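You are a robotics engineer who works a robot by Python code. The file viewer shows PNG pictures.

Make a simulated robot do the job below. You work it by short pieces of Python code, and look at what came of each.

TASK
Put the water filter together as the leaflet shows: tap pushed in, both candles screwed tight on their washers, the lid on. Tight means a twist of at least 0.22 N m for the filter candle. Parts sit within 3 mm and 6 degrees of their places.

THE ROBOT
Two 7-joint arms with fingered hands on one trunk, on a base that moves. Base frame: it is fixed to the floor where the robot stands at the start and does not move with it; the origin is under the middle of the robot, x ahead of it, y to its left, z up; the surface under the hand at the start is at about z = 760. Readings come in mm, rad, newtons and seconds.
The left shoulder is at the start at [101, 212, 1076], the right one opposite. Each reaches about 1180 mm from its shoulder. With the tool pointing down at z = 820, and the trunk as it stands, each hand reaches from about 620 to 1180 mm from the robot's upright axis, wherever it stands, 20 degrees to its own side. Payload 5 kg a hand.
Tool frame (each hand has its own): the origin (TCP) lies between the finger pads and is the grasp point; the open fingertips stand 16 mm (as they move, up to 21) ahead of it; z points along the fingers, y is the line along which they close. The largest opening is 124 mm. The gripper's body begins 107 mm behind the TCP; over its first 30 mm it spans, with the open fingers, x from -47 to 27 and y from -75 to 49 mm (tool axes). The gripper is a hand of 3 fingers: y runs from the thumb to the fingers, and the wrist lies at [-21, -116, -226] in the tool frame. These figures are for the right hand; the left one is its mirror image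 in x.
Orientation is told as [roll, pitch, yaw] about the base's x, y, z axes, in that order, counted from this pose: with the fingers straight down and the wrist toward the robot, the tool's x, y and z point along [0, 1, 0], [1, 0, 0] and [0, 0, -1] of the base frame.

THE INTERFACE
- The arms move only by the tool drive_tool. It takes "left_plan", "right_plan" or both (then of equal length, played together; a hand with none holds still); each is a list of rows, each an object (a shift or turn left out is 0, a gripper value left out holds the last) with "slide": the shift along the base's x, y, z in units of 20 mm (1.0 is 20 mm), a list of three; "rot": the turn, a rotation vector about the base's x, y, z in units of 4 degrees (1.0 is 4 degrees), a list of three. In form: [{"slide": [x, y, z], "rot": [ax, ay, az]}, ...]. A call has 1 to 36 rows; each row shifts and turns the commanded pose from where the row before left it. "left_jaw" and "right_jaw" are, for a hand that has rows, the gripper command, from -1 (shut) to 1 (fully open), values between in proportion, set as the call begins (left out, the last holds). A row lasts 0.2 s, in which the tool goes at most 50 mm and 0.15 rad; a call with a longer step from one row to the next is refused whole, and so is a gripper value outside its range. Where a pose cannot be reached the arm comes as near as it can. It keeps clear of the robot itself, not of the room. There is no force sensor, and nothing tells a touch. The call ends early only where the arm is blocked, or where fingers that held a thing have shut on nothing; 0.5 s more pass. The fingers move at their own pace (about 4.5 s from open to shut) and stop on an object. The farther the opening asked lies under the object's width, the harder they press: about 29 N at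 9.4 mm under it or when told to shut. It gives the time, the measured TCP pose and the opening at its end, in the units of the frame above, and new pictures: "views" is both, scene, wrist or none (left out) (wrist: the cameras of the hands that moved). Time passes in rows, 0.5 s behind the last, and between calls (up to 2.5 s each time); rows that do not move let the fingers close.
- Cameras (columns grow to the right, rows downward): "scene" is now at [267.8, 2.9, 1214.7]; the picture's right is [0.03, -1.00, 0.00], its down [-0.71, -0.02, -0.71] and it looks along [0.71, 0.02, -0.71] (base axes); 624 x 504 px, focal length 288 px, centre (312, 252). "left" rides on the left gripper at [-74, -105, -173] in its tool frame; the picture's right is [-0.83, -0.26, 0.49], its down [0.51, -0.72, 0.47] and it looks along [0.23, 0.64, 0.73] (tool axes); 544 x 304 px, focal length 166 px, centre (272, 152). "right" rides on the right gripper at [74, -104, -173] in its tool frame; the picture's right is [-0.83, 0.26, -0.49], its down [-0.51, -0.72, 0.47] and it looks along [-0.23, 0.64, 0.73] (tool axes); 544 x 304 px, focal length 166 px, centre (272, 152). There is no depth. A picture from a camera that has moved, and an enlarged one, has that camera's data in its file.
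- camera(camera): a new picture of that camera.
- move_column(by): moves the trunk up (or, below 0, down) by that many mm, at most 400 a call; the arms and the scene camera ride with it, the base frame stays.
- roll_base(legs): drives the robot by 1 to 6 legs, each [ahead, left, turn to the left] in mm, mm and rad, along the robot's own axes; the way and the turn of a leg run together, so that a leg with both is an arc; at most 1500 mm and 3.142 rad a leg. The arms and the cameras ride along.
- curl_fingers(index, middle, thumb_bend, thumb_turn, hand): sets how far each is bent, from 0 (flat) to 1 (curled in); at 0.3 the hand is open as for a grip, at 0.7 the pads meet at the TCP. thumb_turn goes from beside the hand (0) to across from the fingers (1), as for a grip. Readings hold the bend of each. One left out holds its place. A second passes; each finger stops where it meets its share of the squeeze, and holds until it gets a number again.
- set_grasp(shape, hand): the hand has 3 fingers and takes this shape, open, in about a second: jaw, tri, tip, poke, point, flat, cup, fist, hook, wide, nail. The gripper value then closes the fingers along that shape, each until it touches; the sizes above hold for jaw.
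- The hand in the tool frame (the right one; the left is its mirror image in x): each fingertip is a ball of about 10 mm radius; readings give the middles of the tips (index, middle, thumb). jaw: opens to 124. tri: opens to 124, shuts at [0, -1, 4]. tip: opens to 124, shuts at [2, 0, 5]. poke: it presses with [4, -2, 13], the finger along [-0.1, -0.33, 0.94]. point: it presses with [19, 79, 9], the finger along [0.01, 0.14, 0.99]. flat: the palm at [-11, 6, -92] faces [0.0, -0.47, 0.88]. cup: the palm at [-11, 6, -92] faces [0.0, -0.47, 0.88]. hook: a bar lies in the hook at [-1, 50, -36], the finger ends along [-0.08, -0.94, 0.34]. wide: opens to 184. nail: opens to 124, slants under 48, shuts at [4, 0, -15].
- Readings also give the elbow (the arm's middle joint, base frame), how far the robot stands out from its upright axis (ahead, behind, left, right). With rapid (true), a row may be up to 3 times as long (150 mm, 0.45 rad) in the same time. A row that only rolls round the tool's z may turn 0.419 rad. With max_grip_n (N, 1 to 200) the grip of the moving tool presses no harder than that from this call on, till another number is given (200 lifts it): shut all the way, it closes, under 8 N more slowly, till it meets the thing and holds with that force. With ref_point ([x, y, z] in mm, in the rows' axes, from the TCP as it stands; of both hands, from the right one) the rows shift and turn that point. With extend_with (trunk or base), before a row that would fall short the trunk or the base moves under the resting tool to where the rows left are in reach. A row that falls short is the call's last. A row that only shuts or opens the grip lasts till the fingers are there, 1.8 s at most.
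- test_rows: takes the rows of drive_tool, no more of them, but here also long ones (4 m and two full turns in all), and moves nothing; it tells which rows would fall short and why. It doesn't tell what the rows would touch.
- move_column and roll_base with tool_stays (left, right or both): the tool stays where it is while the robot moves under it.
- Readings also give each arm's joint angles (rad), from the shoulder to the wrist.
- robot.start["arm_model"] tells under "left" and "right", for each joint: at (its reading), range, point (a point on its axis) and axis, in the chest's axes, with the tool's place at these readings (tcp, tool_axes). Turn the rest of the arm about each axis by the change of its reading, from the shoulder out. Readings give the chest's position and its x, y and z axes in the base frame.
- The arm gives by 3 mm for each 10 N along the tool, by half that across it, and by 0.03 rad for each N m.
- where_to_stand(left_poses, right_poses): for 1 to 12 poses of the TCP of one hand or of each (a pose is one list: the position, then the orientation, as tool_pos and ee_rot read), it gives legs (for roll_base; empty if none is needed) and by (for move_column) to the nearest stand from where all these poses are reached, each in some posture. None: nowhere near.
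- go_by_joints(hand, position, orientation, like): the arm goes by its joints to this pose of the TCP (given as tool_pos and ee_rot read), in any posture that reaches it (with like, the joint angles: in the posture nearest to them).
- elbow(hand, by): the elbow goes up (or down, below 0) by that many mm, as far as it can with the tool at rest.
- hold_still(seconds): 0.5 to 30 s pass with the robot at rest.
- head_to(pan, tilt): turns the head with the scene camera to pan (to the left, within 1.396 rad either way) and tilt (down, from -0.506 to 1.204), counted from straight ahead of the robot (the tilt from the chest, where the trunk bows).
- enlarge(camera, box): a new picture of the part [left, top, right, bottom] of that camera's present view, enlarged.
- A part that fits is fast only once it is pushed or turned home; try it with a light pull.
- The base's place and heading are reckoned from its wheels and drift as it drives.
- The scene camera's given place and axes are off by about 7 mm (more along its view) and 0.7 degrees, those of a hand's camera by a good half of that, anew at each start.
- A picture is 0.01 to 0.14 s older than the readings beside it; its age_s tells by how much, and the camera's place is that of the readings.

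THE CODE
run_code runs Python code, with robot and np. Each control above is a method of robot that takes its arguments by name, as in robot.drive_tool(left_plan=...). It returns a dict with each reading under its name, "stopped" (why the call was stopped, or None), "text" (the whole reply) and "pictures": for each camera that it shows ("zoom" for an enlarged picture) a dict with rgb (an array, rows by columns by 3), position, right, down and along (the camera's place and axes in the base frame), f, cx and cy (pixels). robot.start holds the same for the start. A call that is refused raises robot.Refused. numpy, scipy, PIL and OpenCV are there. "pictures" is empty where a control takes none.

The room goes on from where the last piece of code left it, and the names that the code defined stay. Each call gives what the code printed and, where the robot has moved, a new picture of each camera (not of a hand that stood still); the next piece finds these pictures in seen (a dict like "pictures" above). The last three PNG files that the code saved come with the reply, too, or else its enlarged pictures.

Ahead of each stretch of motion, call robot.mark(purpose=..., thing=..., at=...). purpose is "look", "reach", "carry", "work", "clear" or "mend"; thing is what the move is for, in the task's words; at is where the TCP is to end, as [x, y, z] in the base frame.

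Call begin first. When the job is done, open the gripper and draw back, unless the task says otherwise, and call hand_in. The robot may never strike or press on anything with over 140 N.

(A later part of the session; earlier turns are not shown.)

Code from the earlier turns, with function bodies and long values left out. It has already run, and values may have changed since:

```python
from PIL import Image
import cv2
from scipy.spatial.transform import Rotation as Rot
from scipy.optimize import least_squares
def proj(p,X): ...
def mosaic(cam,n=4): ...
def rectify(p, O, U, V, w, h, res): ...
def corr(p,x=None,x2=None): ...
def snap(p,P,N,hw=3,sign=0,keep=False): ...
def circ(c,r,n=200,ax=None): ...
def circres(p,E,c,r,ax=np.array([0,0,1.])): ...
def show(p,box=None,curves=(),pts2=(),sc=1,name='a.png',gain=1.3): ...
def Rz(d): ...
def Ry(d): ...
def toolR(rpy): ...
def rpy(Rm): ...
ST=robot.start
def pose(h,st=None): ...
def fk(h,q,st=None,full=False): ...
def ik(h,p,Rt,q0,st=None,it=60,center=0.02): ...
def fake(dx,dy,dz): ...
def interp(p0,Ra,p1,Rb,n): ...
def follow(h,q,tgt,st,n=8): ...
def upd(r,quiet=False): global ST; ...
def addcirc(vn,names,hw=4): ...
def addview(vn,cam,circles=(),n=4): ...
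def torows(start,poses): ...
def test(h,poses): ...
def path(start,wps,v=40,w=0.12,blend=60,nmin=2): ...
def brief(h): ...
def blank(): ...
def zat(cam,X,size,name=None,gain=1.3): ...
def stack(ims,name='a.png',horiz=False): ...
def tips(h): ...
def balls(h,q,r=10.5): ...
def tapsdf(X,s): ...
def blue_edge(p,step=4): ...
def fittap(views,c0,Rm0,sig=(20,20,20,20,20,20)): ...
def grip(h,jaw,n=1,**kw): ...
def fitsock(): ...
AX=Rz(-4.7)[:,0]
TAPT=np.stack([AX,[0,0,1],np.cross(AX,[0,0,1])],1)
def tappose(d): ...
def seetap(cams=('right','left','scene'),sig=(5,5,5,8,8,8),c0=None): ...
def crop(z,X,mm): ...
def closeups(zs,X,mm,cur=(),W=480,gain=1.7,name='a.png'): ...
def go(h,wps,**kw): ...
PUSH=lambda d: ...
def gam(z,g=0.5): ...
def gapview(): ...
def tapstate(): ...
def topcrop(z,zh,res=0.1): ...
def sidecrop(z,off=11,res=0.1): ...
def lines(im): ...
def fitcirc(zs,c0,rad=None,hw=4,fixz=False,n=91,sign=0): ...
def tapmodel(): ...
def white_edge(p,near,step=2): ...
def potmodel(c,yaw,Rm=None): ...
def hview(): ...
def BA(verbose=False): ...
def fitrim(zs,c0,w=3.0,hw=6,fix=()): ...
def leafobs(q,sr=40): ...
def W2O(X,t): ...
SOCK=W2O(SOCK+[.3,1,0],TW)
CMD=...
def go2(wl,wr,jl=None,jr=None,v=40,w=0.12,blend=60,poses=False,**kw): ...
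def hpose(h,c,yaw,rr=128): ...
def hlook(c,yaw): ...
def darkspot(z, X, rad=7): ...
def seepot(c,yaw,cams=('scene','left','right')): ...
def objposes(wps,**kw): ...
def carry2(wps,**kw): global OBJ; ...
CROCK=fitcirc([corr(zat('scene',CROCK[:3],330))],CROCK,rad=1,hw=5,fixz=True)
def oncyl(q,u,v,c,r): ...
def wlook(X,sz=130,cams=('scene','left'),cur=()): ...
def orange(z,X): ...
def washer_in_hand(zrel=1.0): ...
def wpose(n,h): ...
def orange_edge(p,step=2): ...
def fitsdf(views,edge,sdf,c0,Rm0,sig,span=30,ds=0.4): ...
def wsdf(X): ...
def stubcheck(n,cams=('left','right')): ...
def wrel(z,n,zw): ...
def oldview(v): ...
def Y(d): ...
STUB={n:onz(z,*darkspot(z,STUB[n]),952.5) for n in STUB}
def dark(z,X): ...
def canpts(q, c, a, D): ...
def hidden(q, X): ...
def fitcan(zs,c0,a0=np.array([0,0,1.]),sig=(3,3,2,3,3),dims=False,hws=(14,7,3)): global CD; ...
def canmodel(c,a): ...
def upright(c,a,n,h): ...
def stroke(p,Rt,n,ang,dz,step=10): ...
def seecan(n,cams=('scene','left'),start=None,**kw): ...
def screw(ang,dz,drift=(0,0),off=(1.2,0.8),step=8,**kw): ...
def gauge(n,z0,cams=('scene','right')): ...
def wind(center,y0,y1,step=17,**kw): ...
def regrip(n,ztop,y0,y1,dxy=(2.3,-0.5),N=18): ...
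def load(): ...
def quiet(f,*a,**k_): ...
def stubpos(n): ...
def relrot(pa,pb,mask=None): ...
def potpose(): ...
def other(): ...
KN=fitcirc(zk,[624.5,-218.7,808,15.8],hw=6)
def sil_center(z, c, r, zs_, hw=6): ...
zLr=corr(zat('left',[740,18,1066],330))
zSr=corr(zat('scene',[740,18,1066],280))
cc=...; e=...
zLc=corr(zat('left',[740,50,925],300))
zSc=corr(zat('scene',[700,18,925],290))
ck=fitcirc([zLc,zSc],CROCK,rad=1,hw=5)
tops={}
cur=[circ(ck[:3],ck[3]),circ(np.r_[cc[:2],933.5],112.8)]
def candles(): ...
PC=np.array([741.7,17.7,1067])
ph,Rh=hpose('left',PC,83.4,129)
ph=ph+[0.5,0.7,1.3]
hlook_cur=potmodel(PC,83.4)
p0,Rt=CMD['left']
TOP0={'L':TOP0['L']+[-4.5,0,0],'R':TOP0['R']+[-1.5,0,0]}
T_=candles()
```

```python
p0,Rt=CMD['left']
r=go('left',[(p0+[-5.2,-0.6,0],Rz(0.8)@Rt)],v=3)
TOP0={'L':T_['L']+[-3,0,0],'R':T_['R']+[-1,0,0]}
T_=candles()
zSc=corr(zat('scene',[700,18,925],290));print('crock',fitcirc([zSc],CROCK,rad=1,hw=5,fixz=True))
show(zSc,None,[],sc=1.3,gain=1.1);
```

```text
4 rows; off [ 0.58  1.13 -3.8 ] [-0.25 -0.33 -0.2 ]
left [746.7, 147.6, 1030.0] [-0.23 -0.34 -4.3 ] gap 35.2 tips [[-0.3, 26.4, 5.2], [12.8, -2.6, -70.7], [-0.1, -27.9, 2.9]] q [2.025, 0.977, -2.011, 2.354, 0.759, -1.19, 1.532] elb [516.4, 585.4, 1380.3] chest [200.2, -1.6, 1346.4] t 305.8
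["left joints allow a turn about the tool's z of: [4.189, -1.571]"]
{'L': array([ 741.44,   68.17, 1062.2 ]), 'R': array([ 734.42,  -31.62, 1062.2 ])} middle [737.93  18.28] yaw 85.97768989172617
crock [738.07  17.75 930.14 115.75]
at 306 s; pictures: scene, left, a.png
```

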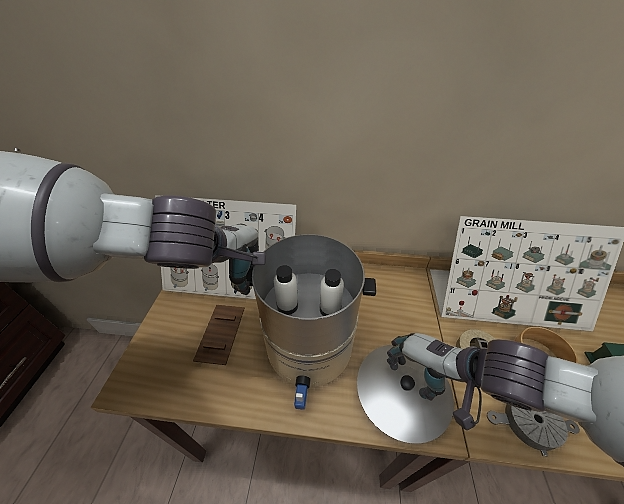

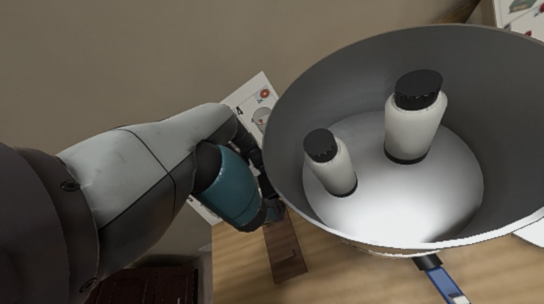

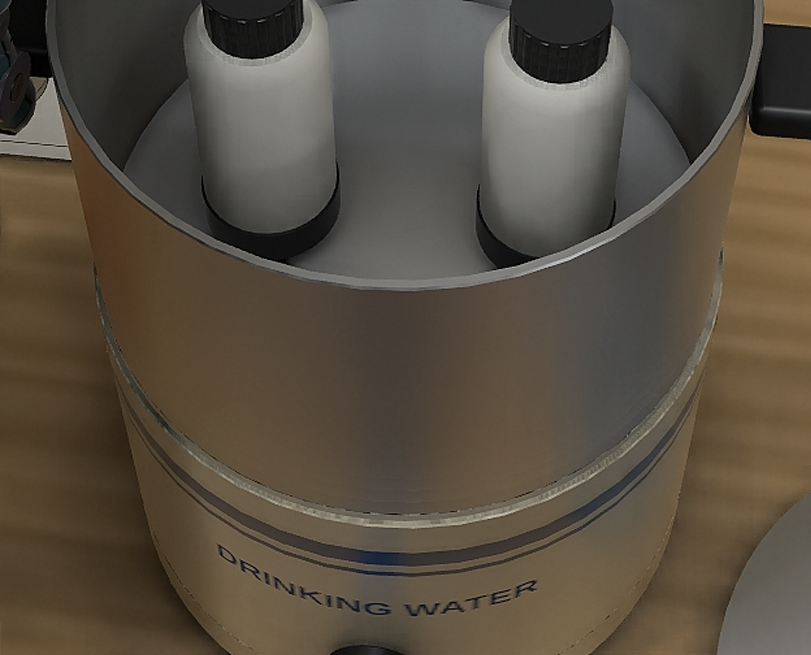

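```python
p0,Rt=CMD['left']
robot.mark(purpose='clear',thing='upper pot',at=[760,350,1150])
r=go('left',[(p0+[3,0,0],Rt)],jaw=-0.1,v=5,nmin=4)
pk=np.array([624.3,-218.3,804.3])
robot.mark(purpose='reach',thing='lid',at=list(pk))
r=go2([(p0+[6,40,3],Rt),(np.array([760,350,1150.]),Y(-45))],[(pk,Y(35))],v=28,w=0.12,blend=15)
zr_=corr(zat('right',KN[:3],130));c=fitcirc([zr_],KN,rad=1,hw=10,fixz=True);print(c,dark(zr_,KN[:3]))
if abs(ST['right_tool_pos'][2]-pk[2])<3.5 and np.linalg.norm(c[:2]-ST['right_tool_pos'][:2])<3 and dark(zr_,KN[:3])<90:
    r=grip('right',-1,n=2,max_grip_n=18)
TOP0=T_;T_=candles()
zLc=corr(zat('left',[740,40,930],380));zs=[gam(corr(zat(k_,KN[:3],130)),.65) for k_ in ('scene',)]
stack([show(zLc,None,[],sc=1.8,name=None,gain=1.1),show(zs[0],None,[],name=None,gain=1.1)],horiz=True)
```

```text
4 rows; off [-0.32 -0.97 -2.7 ] [-0.3  -0.15 -0.31]
left [748.8, 145.5, 1031.1] [-0.29 -0.17 -4.41] gap 56.7 tips [[0.7, 37.2, 5.7], [12.6, -4.3, -56.8], [-0.5, -39.2, 3.2]] q [2.023, 0.974, -2.007, 2.347, 0.764, -1.185, 1.527] elb [517.0, 585.1, 1377.2] chest [199.8, -1.8, 1346.4] t 307.9
["left joints allow a turn about the tool's z of: [4.189, -1.571]"]
11 rows; off [ 0.7  0.6 -3.9] [-0.12 -0.36 -0.03]
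left [760.7, 350.6, 1146.1] [  0.17  -0.34 -45.03] gap 56.7 tips [[0.7, 37.2, 5.7], [12.6, -4.3, -56.8], [-0.5, -39.2, 3.2]] q [2.229, 1.44, -1.925, 2.073, 1.744, -0.935, -0.192] elb [314.6, 677.6, 1368.3] chest [197.0, -1.7, 1346.8] t 310.6
11 rows; off [-0.5  0.1 -1.4] [ 0.54 -0.18 -0.39]
right [623.8, -218.2, 802.9] [ 0.34 -0.46 34.61] gap 59.0 tips [[12.1, 39.6, 4.1], [-12.3, 38.7, 4.7], [0.0, -39.4, 3.4]] q [0.794, 1.234, -1.26, 2.257, 0.445, -0.712, 0.716] elb [319.0, -655.4, 1182.4] chest [197.0, -1.7, 1346.8] t 310.6
["left joints allow a turn about the tool's z of: [2.967, -2.793]", "right joints allow a turn about the tool's z of: [1.571, -4.189]"]
[ 626.93 -218.63  809.43   15.95] 19.48
{'L': array([ 741.48,   68.16, 1062.2 ]), 'R': array([ 734.48,  -31.7 , 1062.2 ])} middle [737.98  18.23] yaw 85.98815373230264
at 311 s; pictures: scene, right, left, a.png
```

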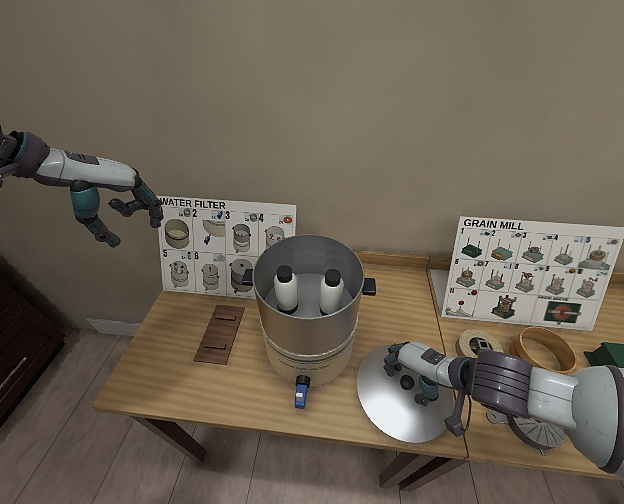

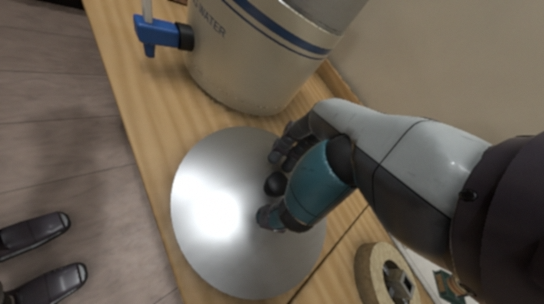

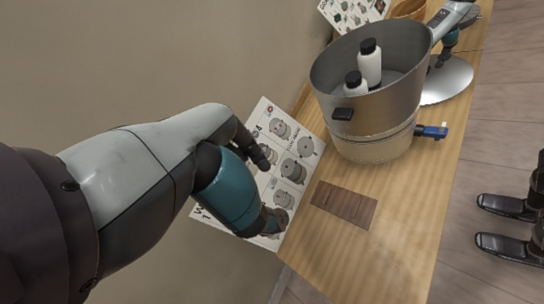

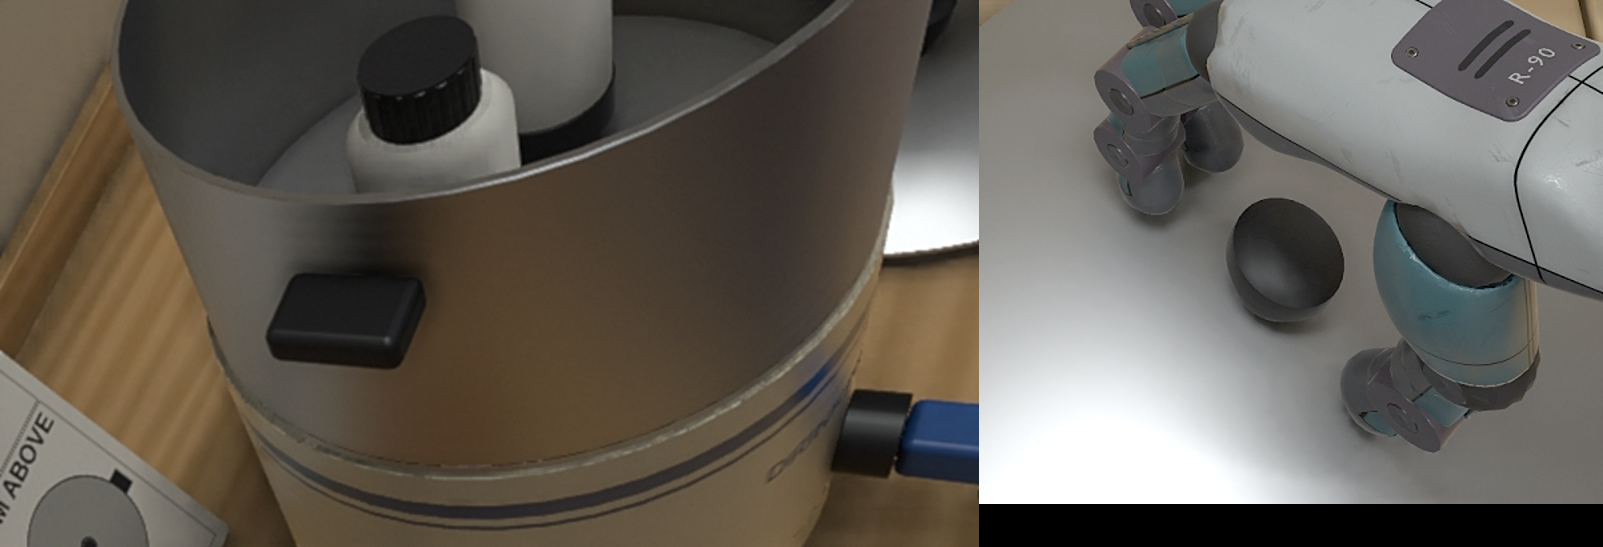

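```python
zLr=corr(zat('left',[738,18,1066],330));zSr=corr(zat('scene',[738,18,1066],280))
RIM=np.array([738,18.2,1067,112.8])
for hw in (10,6): RIM,e=fitrim([zLr,zSr],RIM,hw=hw,fix=(3,4))
print('rim',RIM,e,[fitrim([z],np.r_[738,18.2,1067,112.8],hw=8,fix=(2,3,4))[0] for z in (zLr,zSr)])
pk=pk+[2.2,-0.5,0.6]
r=go('right',[(pk,Y(35))],jaw=-1,nmin=7,max_grip_n=18)
zs=wlook(KN[:3],130,('scene','right'),[circ(KN[:3],KN[3])])
```

```text
rim [ 738.99   18.22 1067.06  112.8     3.  ] 0.5138224218569872 [array([ 739.32,   17.95, 1067.  ,  112.8 ,    3.  ]), array([ 738.78,   18.27, 1067.  ,  112.8 ,    3.  ])]
7 rows; off [0.4 0.3 0. ] [ 0.4  -0.07 -0.28]
right [626.9, -218.5, 804.9] [ 0.29 -0.29 34.72] gap 22.1 tips [[11.5, 18.1, 3.8], [-13.4, 20.2, 5.4], [0.2, -23.1, 3.2]] q [0.798, 1.232, -1.258, 2.253, 0.452, -0.714, 0.71] elb [320.9, -653.6, 1181.4] chest [197.5, -1.9, 1346.8] t 314.0
["right joints allow a turn about the tool's z of: [1.571, -4.189]"]
at 314 s; pictures: scene, right, a.png
```

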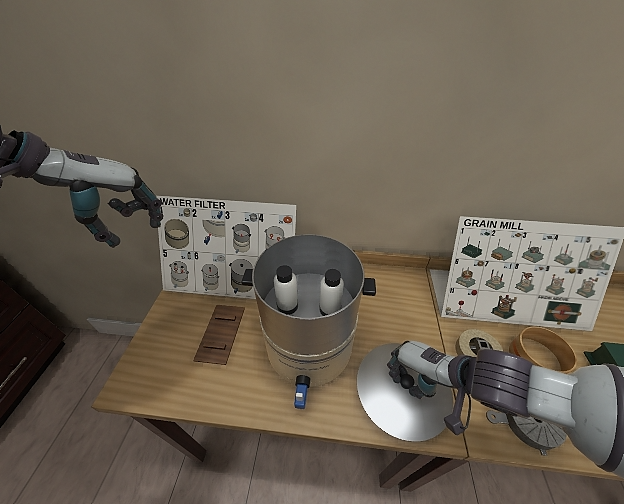

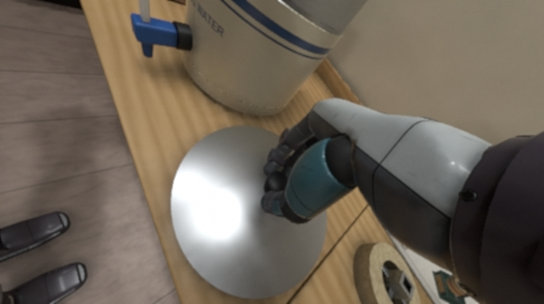

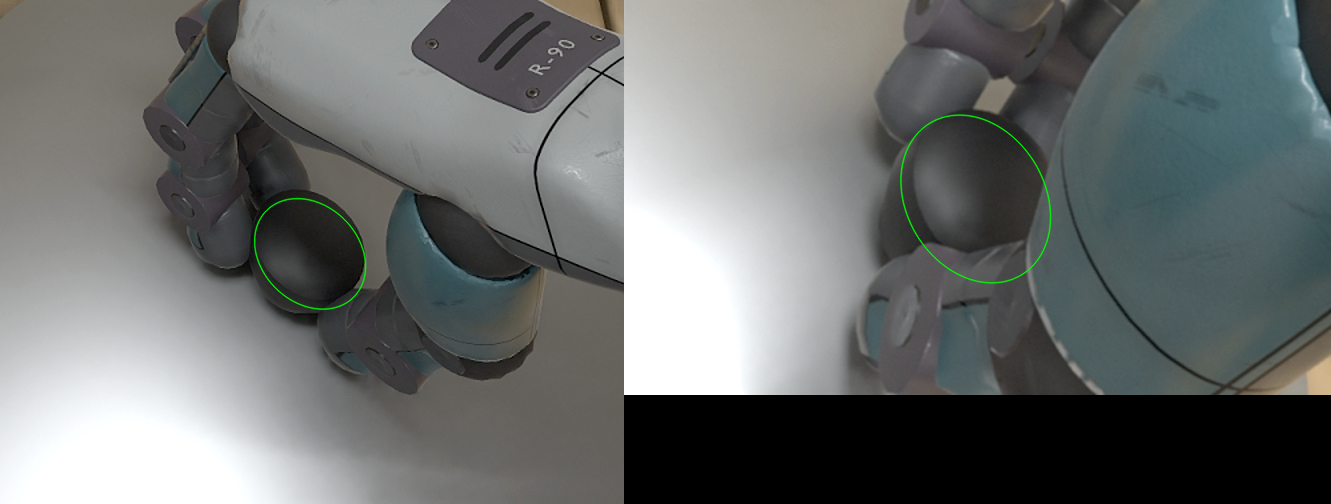

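```python
def fitlid(cams,c0,a0=np.array([0,0,1.]),hws=(14,7,3),fixz=False,sz=320):
    zs=[corr(zat(k_,c0,sz if k_!='right' else 450)) for k_ in cams];x=np.zeros(5);sg=np.array([5,5,.02 if fixz else 4,3,3])
    un=lambda x:(c0+x[:3],Rot.from_rotvec(np.radians([x[3],x[4],0])).apply(a0))
    for hw in hws:
        for q in zs:
            c,a=un(x);H,W=q['rgb'].shape[:2];C=circ(c,115.1,121,a)[:-1];uv=proj(q,C);t=np.roll(uv,-1,0)-np.roll(uv,1,0);N=np.stack([t[:,1],-t[:,0]],1);N/=np.linalg.norm(N,axis=1)[:,None]
            ok=(uv[:,0]>8)&(uv[:,0]<W-8)&(uv[:,1]>8)&(uv[:,1]<H-8);q['E']=snap(q,uv[ok],N[ok],hw)
        def f(x):
            c,a=un(x);r=np.concatenate([circres(q,q['E'],c,115.1,a) for q in zs]);s_=hw/5
            return np.r_[np.sign(r)*s_*np.sqrt(np.log1p((r/s_)**2))/2,x/sg]
        x=least_squares(f,x).x
    c,a=un(x);print(cams,'lid',c,'tilt',np.degrees(a[:2]),'- rim',c-RIM[:3])
    stack([show(z,None,[circ(c,115.1,121,a)],sc=1 if z['cam']=='scene' else 1.2,name=None,gain=1.1) for z in zs],horiz=True)
    return c,a,zs
LH=np.array([0.5,-0.6,-34.])
pt=np.array([738.3,18.6,1126.])
robot.mark(purpose='carry',thing='lid',at=[738.3,18.6,1104])
r=go('right',[(pk+[0,-4,45],Y(35)),(np.array([690,-290,1150.]),Y(35)),(pt+[0,0,24],Y(35)),(pt,Y(35))],v=30,blend=45)
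c,a,zs=fitlid(('scene','left','right'),pose('right')[0]+LH)
```

```text
26 rows; off [ 2.6  0.  -1. ] [ 0.5  -0.21 -0.28]
right [740.9, 18.6, 1125.0] [ 0.29 -0.46 34.72] gap 22.0 tips [[11.5, 18.1, 3.8], [-13.4, 20.2, 5.4], [-0.7, -23.1, 2.5]] q [1.468, 0.658, -1.143, 2.248, 0.965, -1.466, 0.84] elb [591.4, -482.3, 1213.7] chest [199.1, -1.4, 1346.2] t 319.6
["right joints allow a turn about the tool's z of: [1.92, -3.84]"]
('scene', 'left', 'right') lid [ 743.1    17.64 1092.48] tilt [-1.3  -1.01] - rim [ 4.11 -0.58 25.42]
at 320 s; pictures: scene, right, a.png
```

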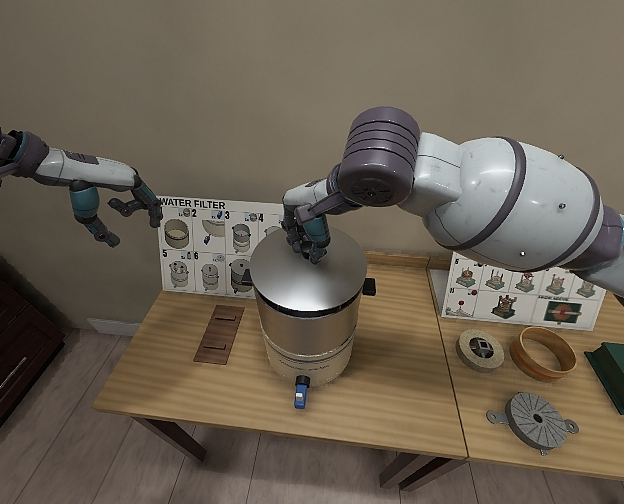

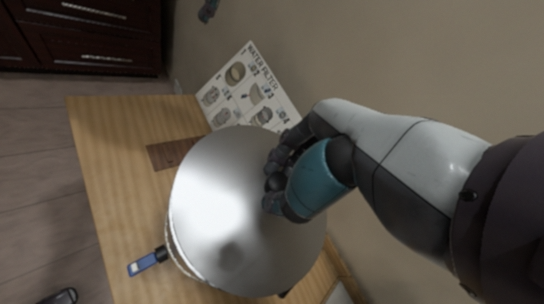

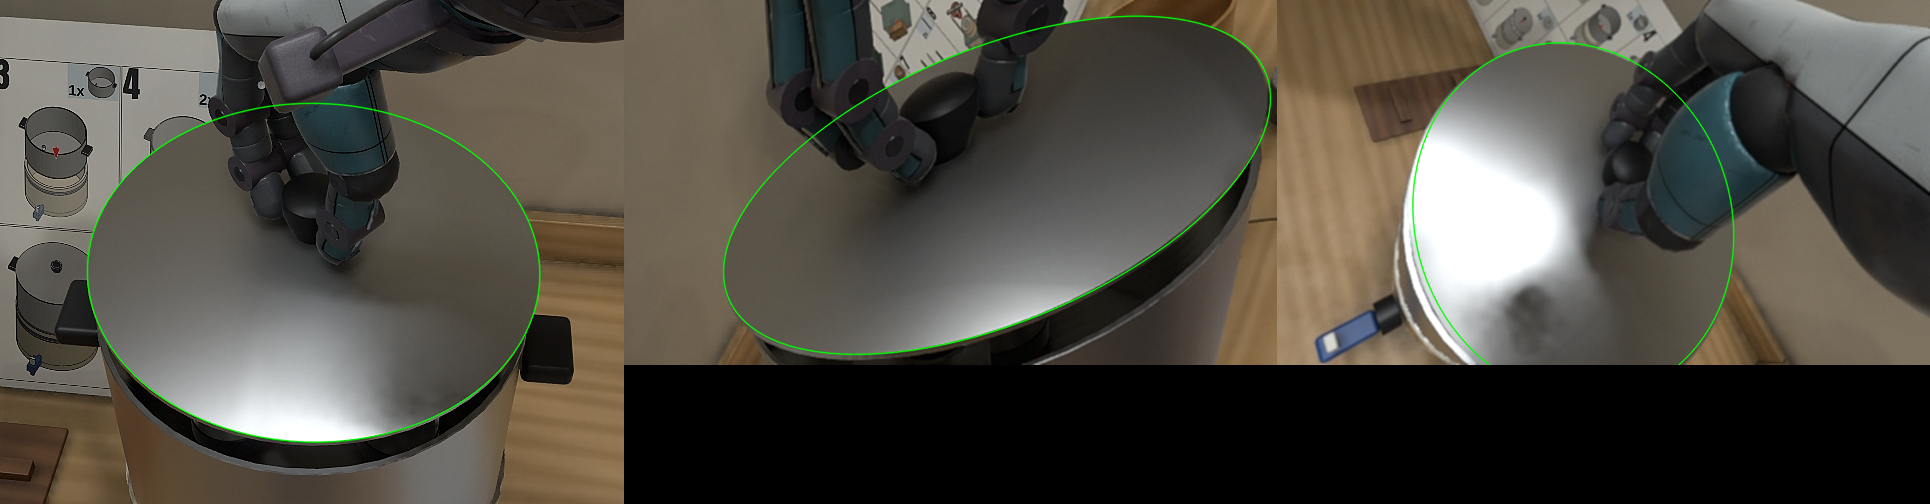

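```python
p0,Rt=CMD['right'];Rr=Rot.from_rotvec(np.cross(a,[0,0,1])).as_matrix();LC=np.array([738.5,18.2,1067.])
r=go('right',[(LC+[0,0,13]+Rr@(p0-c),Rr@Rt)],v=6)
c,a,zs=fitlid(('scene','left'),LC+[0,0,13],hws=(8,4,2.5))
```

```text
5 rows; off [ 0.54 -1.55  0.2 ] [ 0.33  0.17 -0.4 ]
right [735.0, 18.2, 1113.8] [ 0.29  1.6  34.61] gap 22.0 tips [[11.5, 18.1, 3.8], [-12.0, 18.7, 5.7], [-0.7, -23.1, 2.5]] q [1.468, 0.653, -1.166, 2.243, 0.97, -1.475, 0.848] elb [590.7, -480.3, 1212.0] chest [199.2, -1.3, 1345.9] t 320.8
["right joints allow a turn about the tool's z of: [1.92, -3.84]"]
('scene', 'left') lid [ 737.14   18.19 1079.73] tilt [0.24 0.07] - rim [-1.84 -0.03 12.67]
at 321 s; pictures: scene, right, a.png
```

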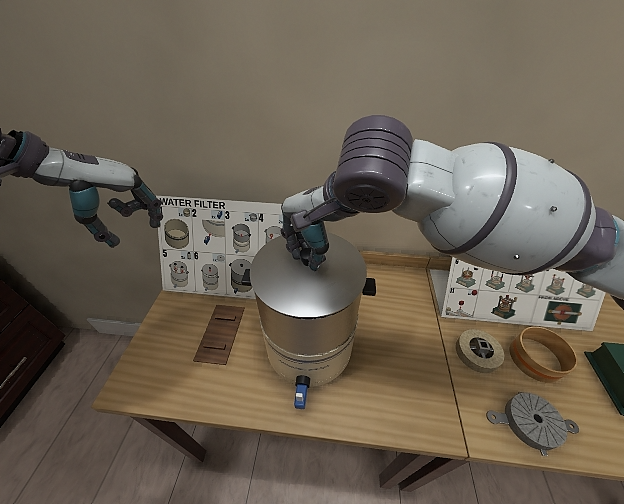

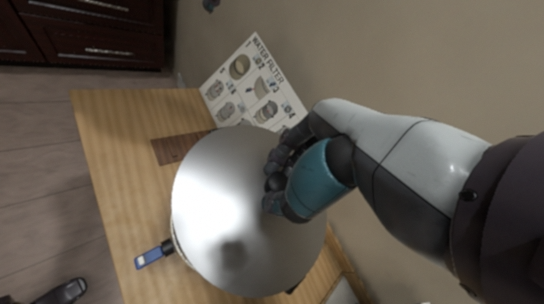

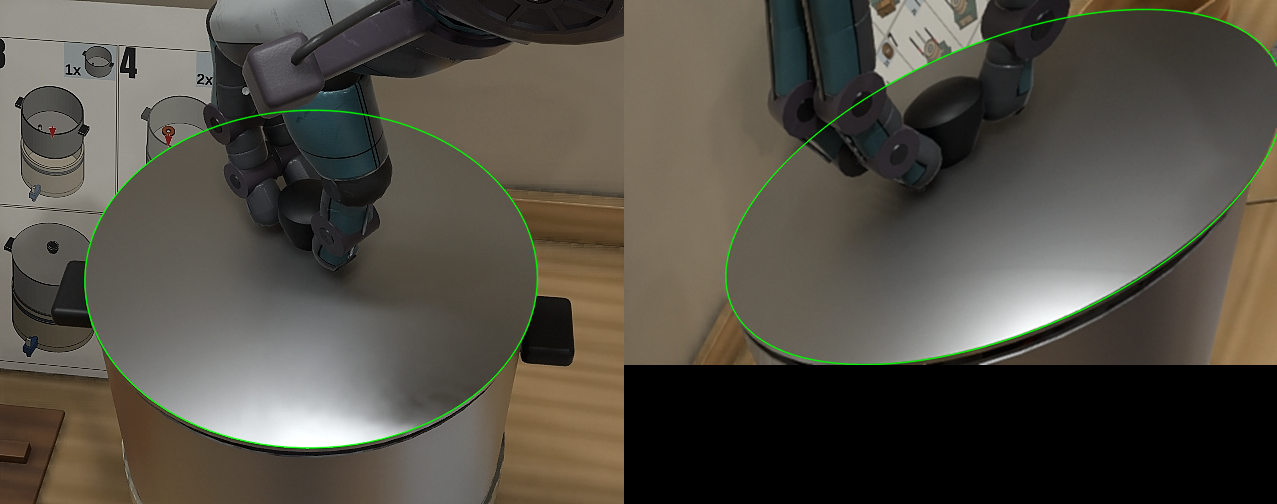

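```python
p0,Rt=CMD['right']
r=go('right',[(p0+[0.9,0,-2],Rt),(p0+[0.9,0,-14.5],Rt)],v=3.5,blend=1)
c,a,zs=fitlid(('scene','left'),LC+[0,0,2.5],hws=(10,5,2.5))
```

```text
7 rows; off [-0.56  0.05  3.  ] [ 0.35  0.05 -0.4 ]
right [734.8, 19.8, 1102.1] [ 0.23  1.49 34.61] gap 22.2 tips [[11.5, 18.1, 3.8], [-12.0, 18.7, 5.7], [0.0, -23.2, 2.5]] q [1.45, 0.653, -1.176, 2.239, 0.948, -1.463, 0.845] elb [591.9, -479.0, 1202.5] chest [198.4, -1.0, 1346.6] t 322.2
["right joints allow a turn about the tool's z of: [1.92, -3.84]"]
('scene', 'left') lid [ 738.2    19.39 1069.43] tilt [-0.33 -0.19] - rim [-0.78  1.17  2.37]
at 322 s; pictures: scene, right, a.png
```

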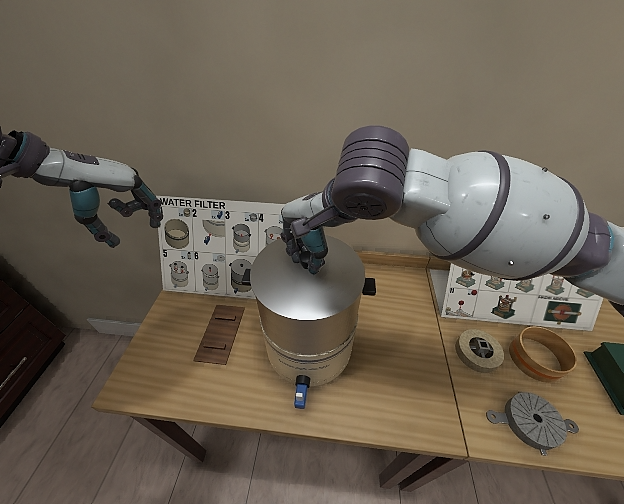

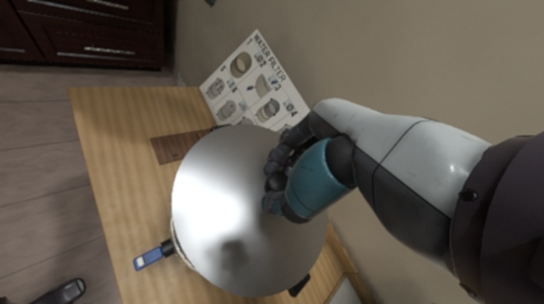

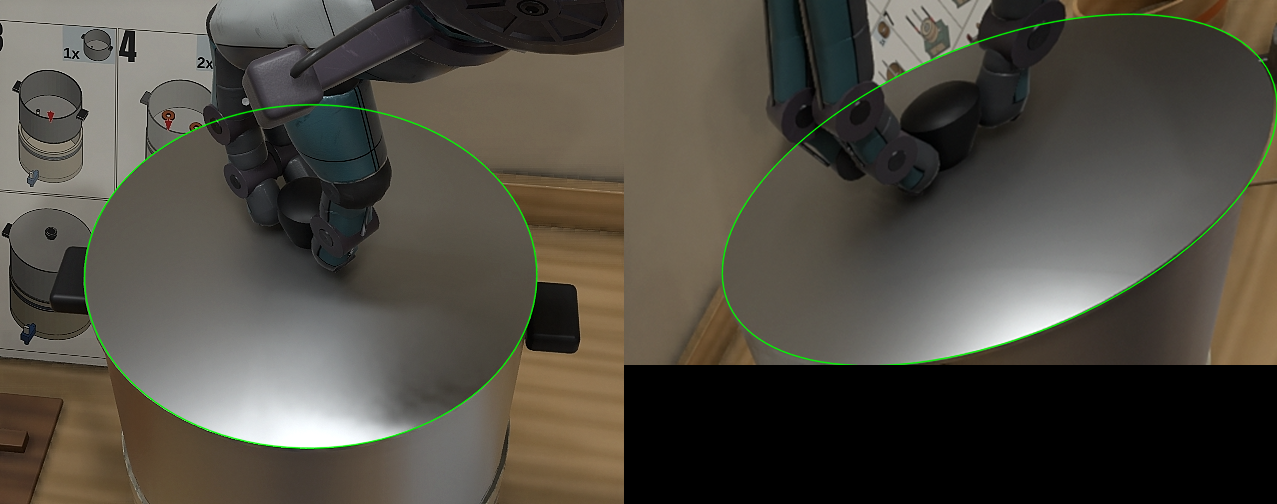

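```python
p0,Rt=CMD['right']
robot.mark(purpose='clear',thing='lid',at=[735,-320,1160])
r=go('right',[(p0+[0,-0.3,2],Rt)],jaw=0.0,nmin=5)
assert ST['right_finger_gap']>40
r=go('right',[(p0+[0,0,65],Rt),(np.array([735,-320,1160.]),Y(35))],jaw=1,v=36,blend=35)
c,a,zs=fitlid(('scene','left','right'),np.array([738.2,19.2,1069.4]),hws=(8,4,2.5))
zS=corr(zat('scene',[700,18,960],480));zL=corr(zat('left',[720,20,975],560));zR=corr(zat('right',[720,20,975],560))
stack([show(zS,None,sc=1.5,name=None,gain=1.1),np.vstack([show(zL,None,sc=1.3,name=None,gain=1.1),show(zR,None,sc=1.3,name=None,gain=1.1)])],'b.png',horiz=True)
zt_=[corr(zat(k_,SOCK-AX*20,130)) for k_ in ('scene','left','right')]
closeups([gam(z,.7) for z in zt_],SOCK-AX*22,120,[e@TAPT.T+SOCK-AX*22.5 for e in tapmodel()],W=500,gain=1.1,name='c.png')
```

```text
5 rows; off [ 0.54 -0.25  0.5 ] [ 0.32 -0.11 -0.4 ]
right [735.9, 19.2, 1101.6] [ 0.11  1.38 34.61] gap 62.4 tips [[12.2, 40.3, 5.2], [-11.3, 39.8, 5.4], [-0.9, -42.6, 3.3]] q [1.449, 0.656, -1.175, 2.241, 0.946, -1.459, 0.843] elb [590.4, -484.2, 1203.5] chest [199.7, -0.4, 1346.7] t 324.7
["right joints allow a turn about the tool's z of: [1.92, -3.84]"]
14 rows; off [ 1.4 -1.2  1.5] [ 0.48 -0.08  0.07]
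right [736.4, -321.2, 1161.5] [ 0.34 -0.34 35.07] gap 117.5 tips [[13.5, 70.5, 4.2], [-12.1, 71.9, 5.0], [0.3, -71.9, 1.7]] q [1.309, 1.412, -0.894, 2.21, 1.497, -1.098, 0.171] elb [315.0, -682.3, 1309.2] chest [199.5, -0.6, 1346.7] t 327.9
["right joints allow a turn about the tool's z of: [2.618, -3.316]"]
('scene', 'left', 'right') lid [ 736.13   19.59 1071.46] tilt [ 0.17 -0.03] - rim [-2.85  1.37  4.4 ]
at 331 s; pictures: scene, right, a.png, b.png, c.png
```

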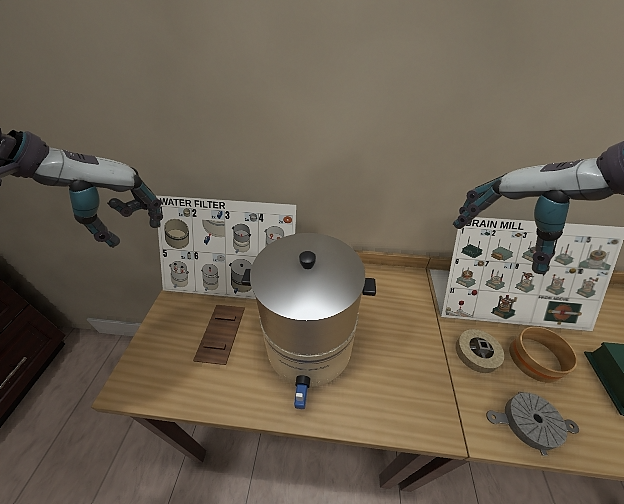

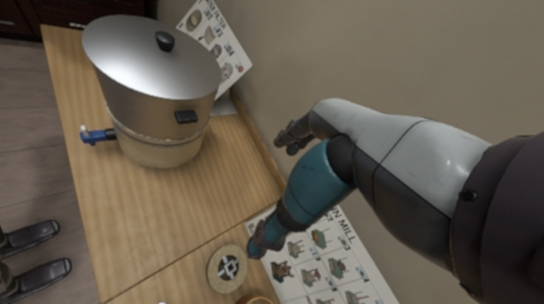

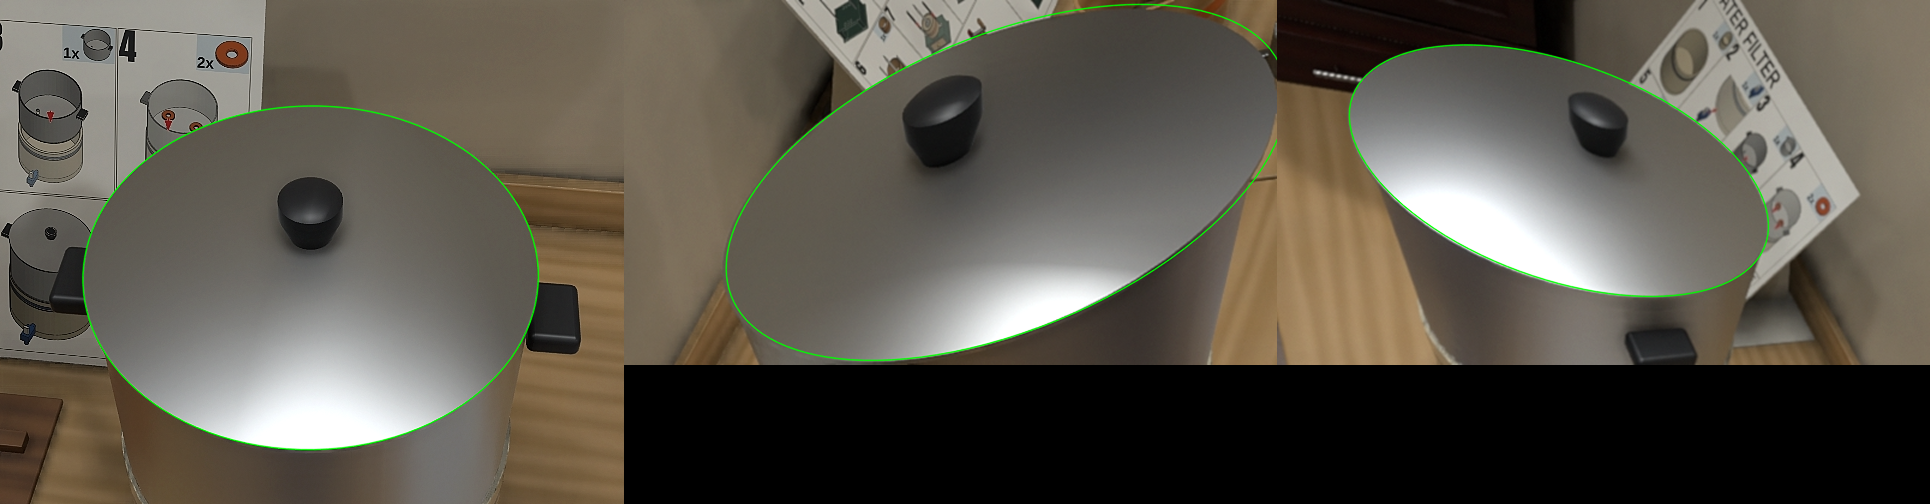

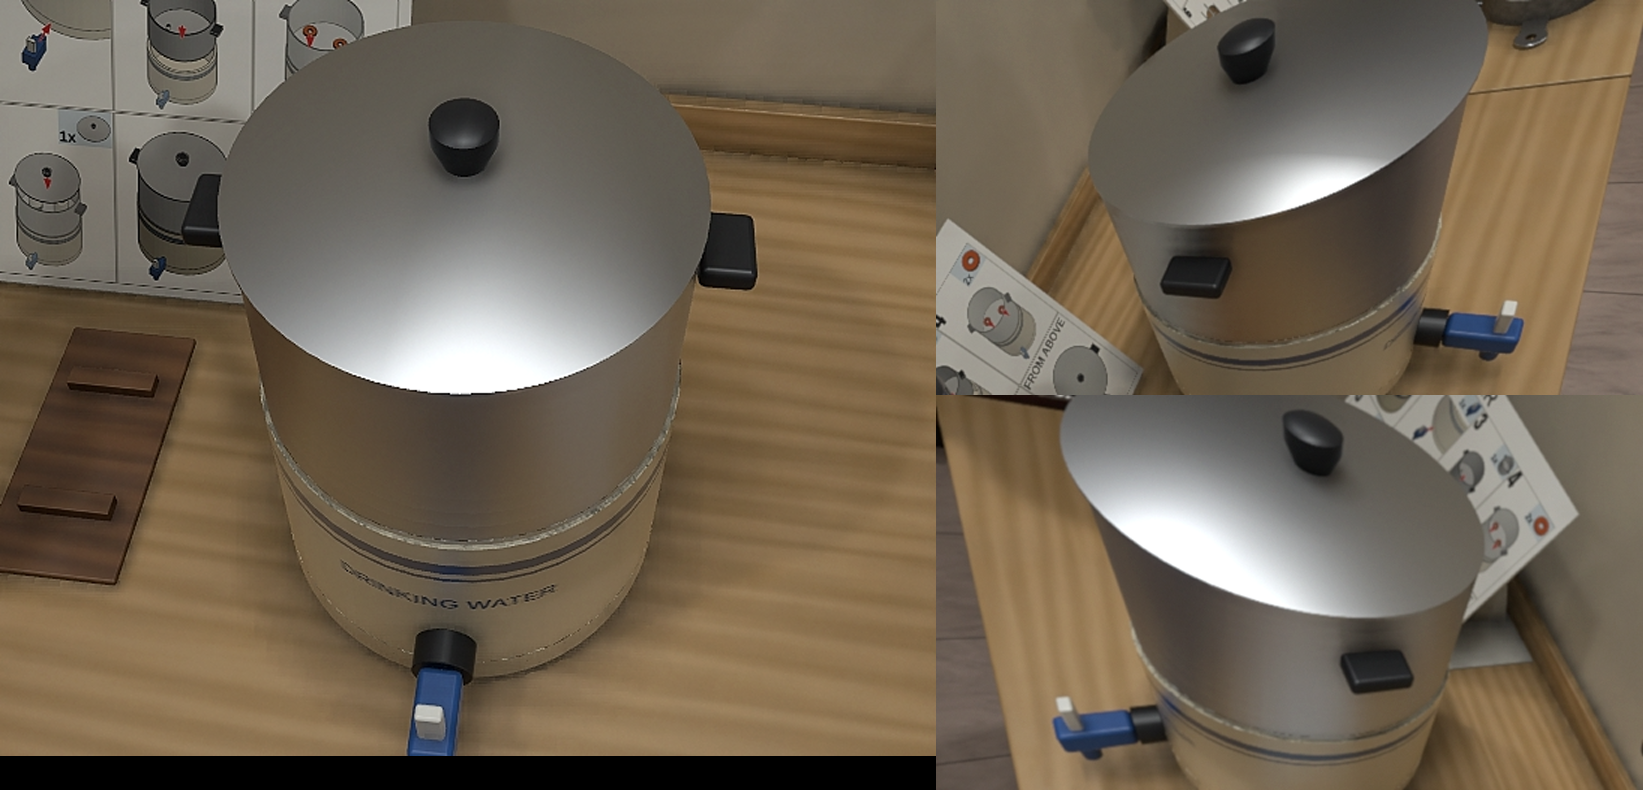

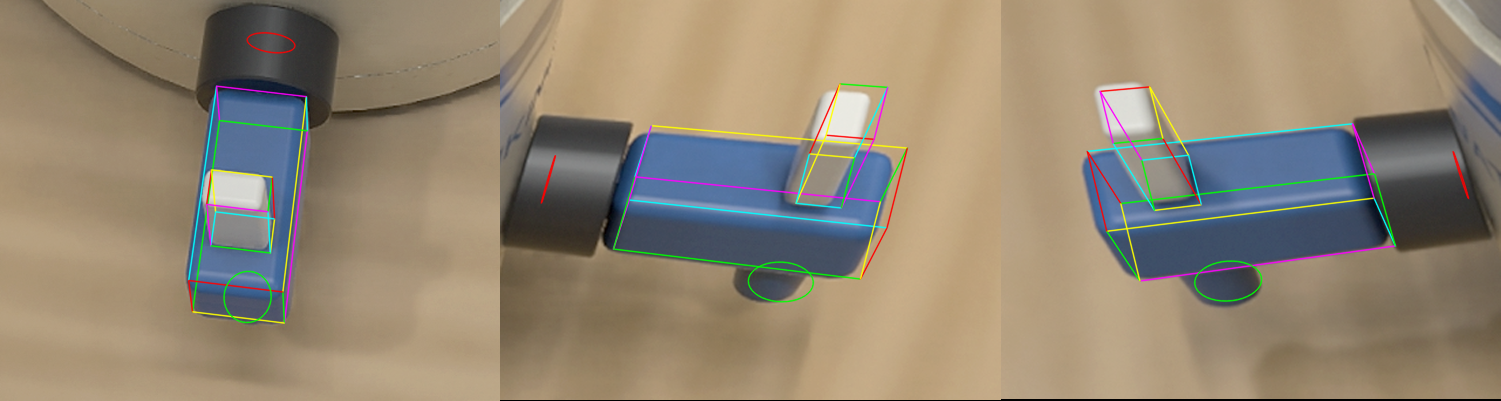

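```python
C0=np.array([738.2,18.2])
for k_ in ('scene','left','right'):
    z=corr(zat(k_,[738,18,1050],340));o=z['position'][:2]-C0;e2=np.array([-o[1],o[0]])/np.linalg.norm(o)
    lid=fitcirc([z],[738.2,19,1069.4,115.1],rad=1,fixz=True,hw=8)
    z2=corr(zat(k_,[738,18,965],400))
    pot,rp=sil_center(z2,C0,112.8,np.linspace(945,1020,30),hw=7);ck,rc=sil_center(z2,C0,115.7,np.linspace(880,925,25),hw=6)
    print(k_,'sideways axis',e2,'lid',round((lid[:2]-C0)@e2,2),'pot',round(pot@e2,2),'crock',round(ck@e2,2),'radii',round(rp,1),round(rc,1),lid)
blank()
```

```text
scene sideways axis [ 0.05 -1.  ] lid -1.42 pot -0.08 crock 1.17 radii 113.1 114.6 [ 737.71   19.6  1069.4   115.1 ]
left sideways axis [-0.96 -0.28] lid -0.53 pot -1.92 crock -2.1 radii 113.0 115.4 [ 738.74   18.24 1069.4   115.1 ]
right sideways axis [ 0.93 -0.36] lid -2.87 pot -1.15 crock 0.0 radii 113.1 113.9 [ 736.29   21.19 1069.4   115.1 ]
at 334 s; pictures: a.png
```

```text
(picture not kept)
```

```python
def edge_off(k_,r,hs,s_,sz):
    p=robot.camera(camera=k_)['pictures'][k_];p['cam']=k_;o=corr(p)['position'][:2]-C0;d=np.linalg.norm(o);e1=o/d;e2=np.array([-e1[1],e1[0]]);al=np.arccos(r/d)
    n=np.cos(al)*e1+s_*np.sin(al)*e2;X=np.array([np.r_[C0+r*n,h] for h in hs]);z=corr(zat(k_,X.mean(0),sz))
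    return rectify(gam(z,.7),np.r_[C0+(r-8)*n,hs[1]],np.r_[n,0],np.array([0,0,-5.]),160,int((hs[1]-hs[0])*2),0.1)[0]
ims=[]
for k_ in ('scene','left','right'):
    z=corr(zat(k_,[738,19,1108],100));o=z['position'][:2]-C0;e2=np.array([-o[1],o[0]])/np.linalg.norm(o)
    kn=fitcirc([z],[737.5,19.5,1108.7,15.95],rad=1,fixz=True,hw=16);kn=fitcirc([z],kn,rad=1,fixz=True,hw=6)
    print(k_,'knob',kn[:2],'sideways',round((kn[:2]-C0)@e2,2))
    for s_ in (-1,1):
        im=edge_off(k_,113,(880,1085),s_,230);im[::8,80]=(0,255,0);im[::8,100]=(255,0,255);ims.append(np.pad(im if s_>0 else im[:,::-1],((0,0),(4,4),(0,0))))
Image.fromarray(cv2.resize(np.hstack(ims),None,fx=1.6,fy=1.6)).save('a.png')
```

```text
scene knob [737.95  19.63] sideways -1.44
left knob [739.09  17.81] sideways -0.74
right knob [736.4   21.65] sideways -2.93
at 339 s; pictures: a.png
```

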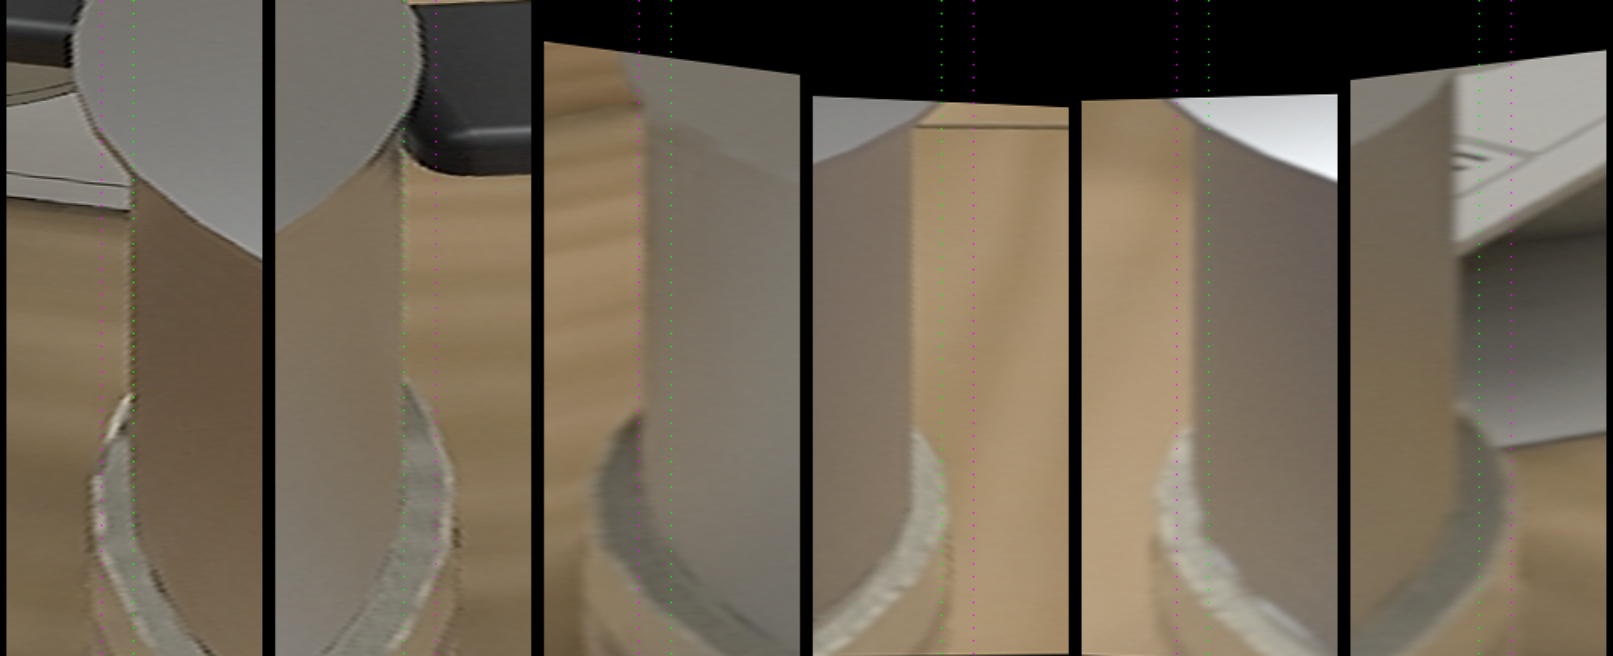

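```python
from PIL import Image
r = robot.camera(camera="scene")
p = r["pictures"]["scene"]
Image.fromarray(np.asarray(p["rgb"]).astype(np.uint8)).resize((1248,1008), Image.LANCZOS).save("final_scene.png")
print(r["text"][:1500])
for c in ("left","right"):
    q = robot.camera(camera=c)["pictures"][c]
    Image.fromarray(np.asarray(q["rgb"]).astype(np.uint8)).resize((1088,608), Image.LANCZOS).save(f"final_{c}.png")
```

```text
taken
at 342 s; pictures: final_scene.png, final_left.png, final_right.png
```

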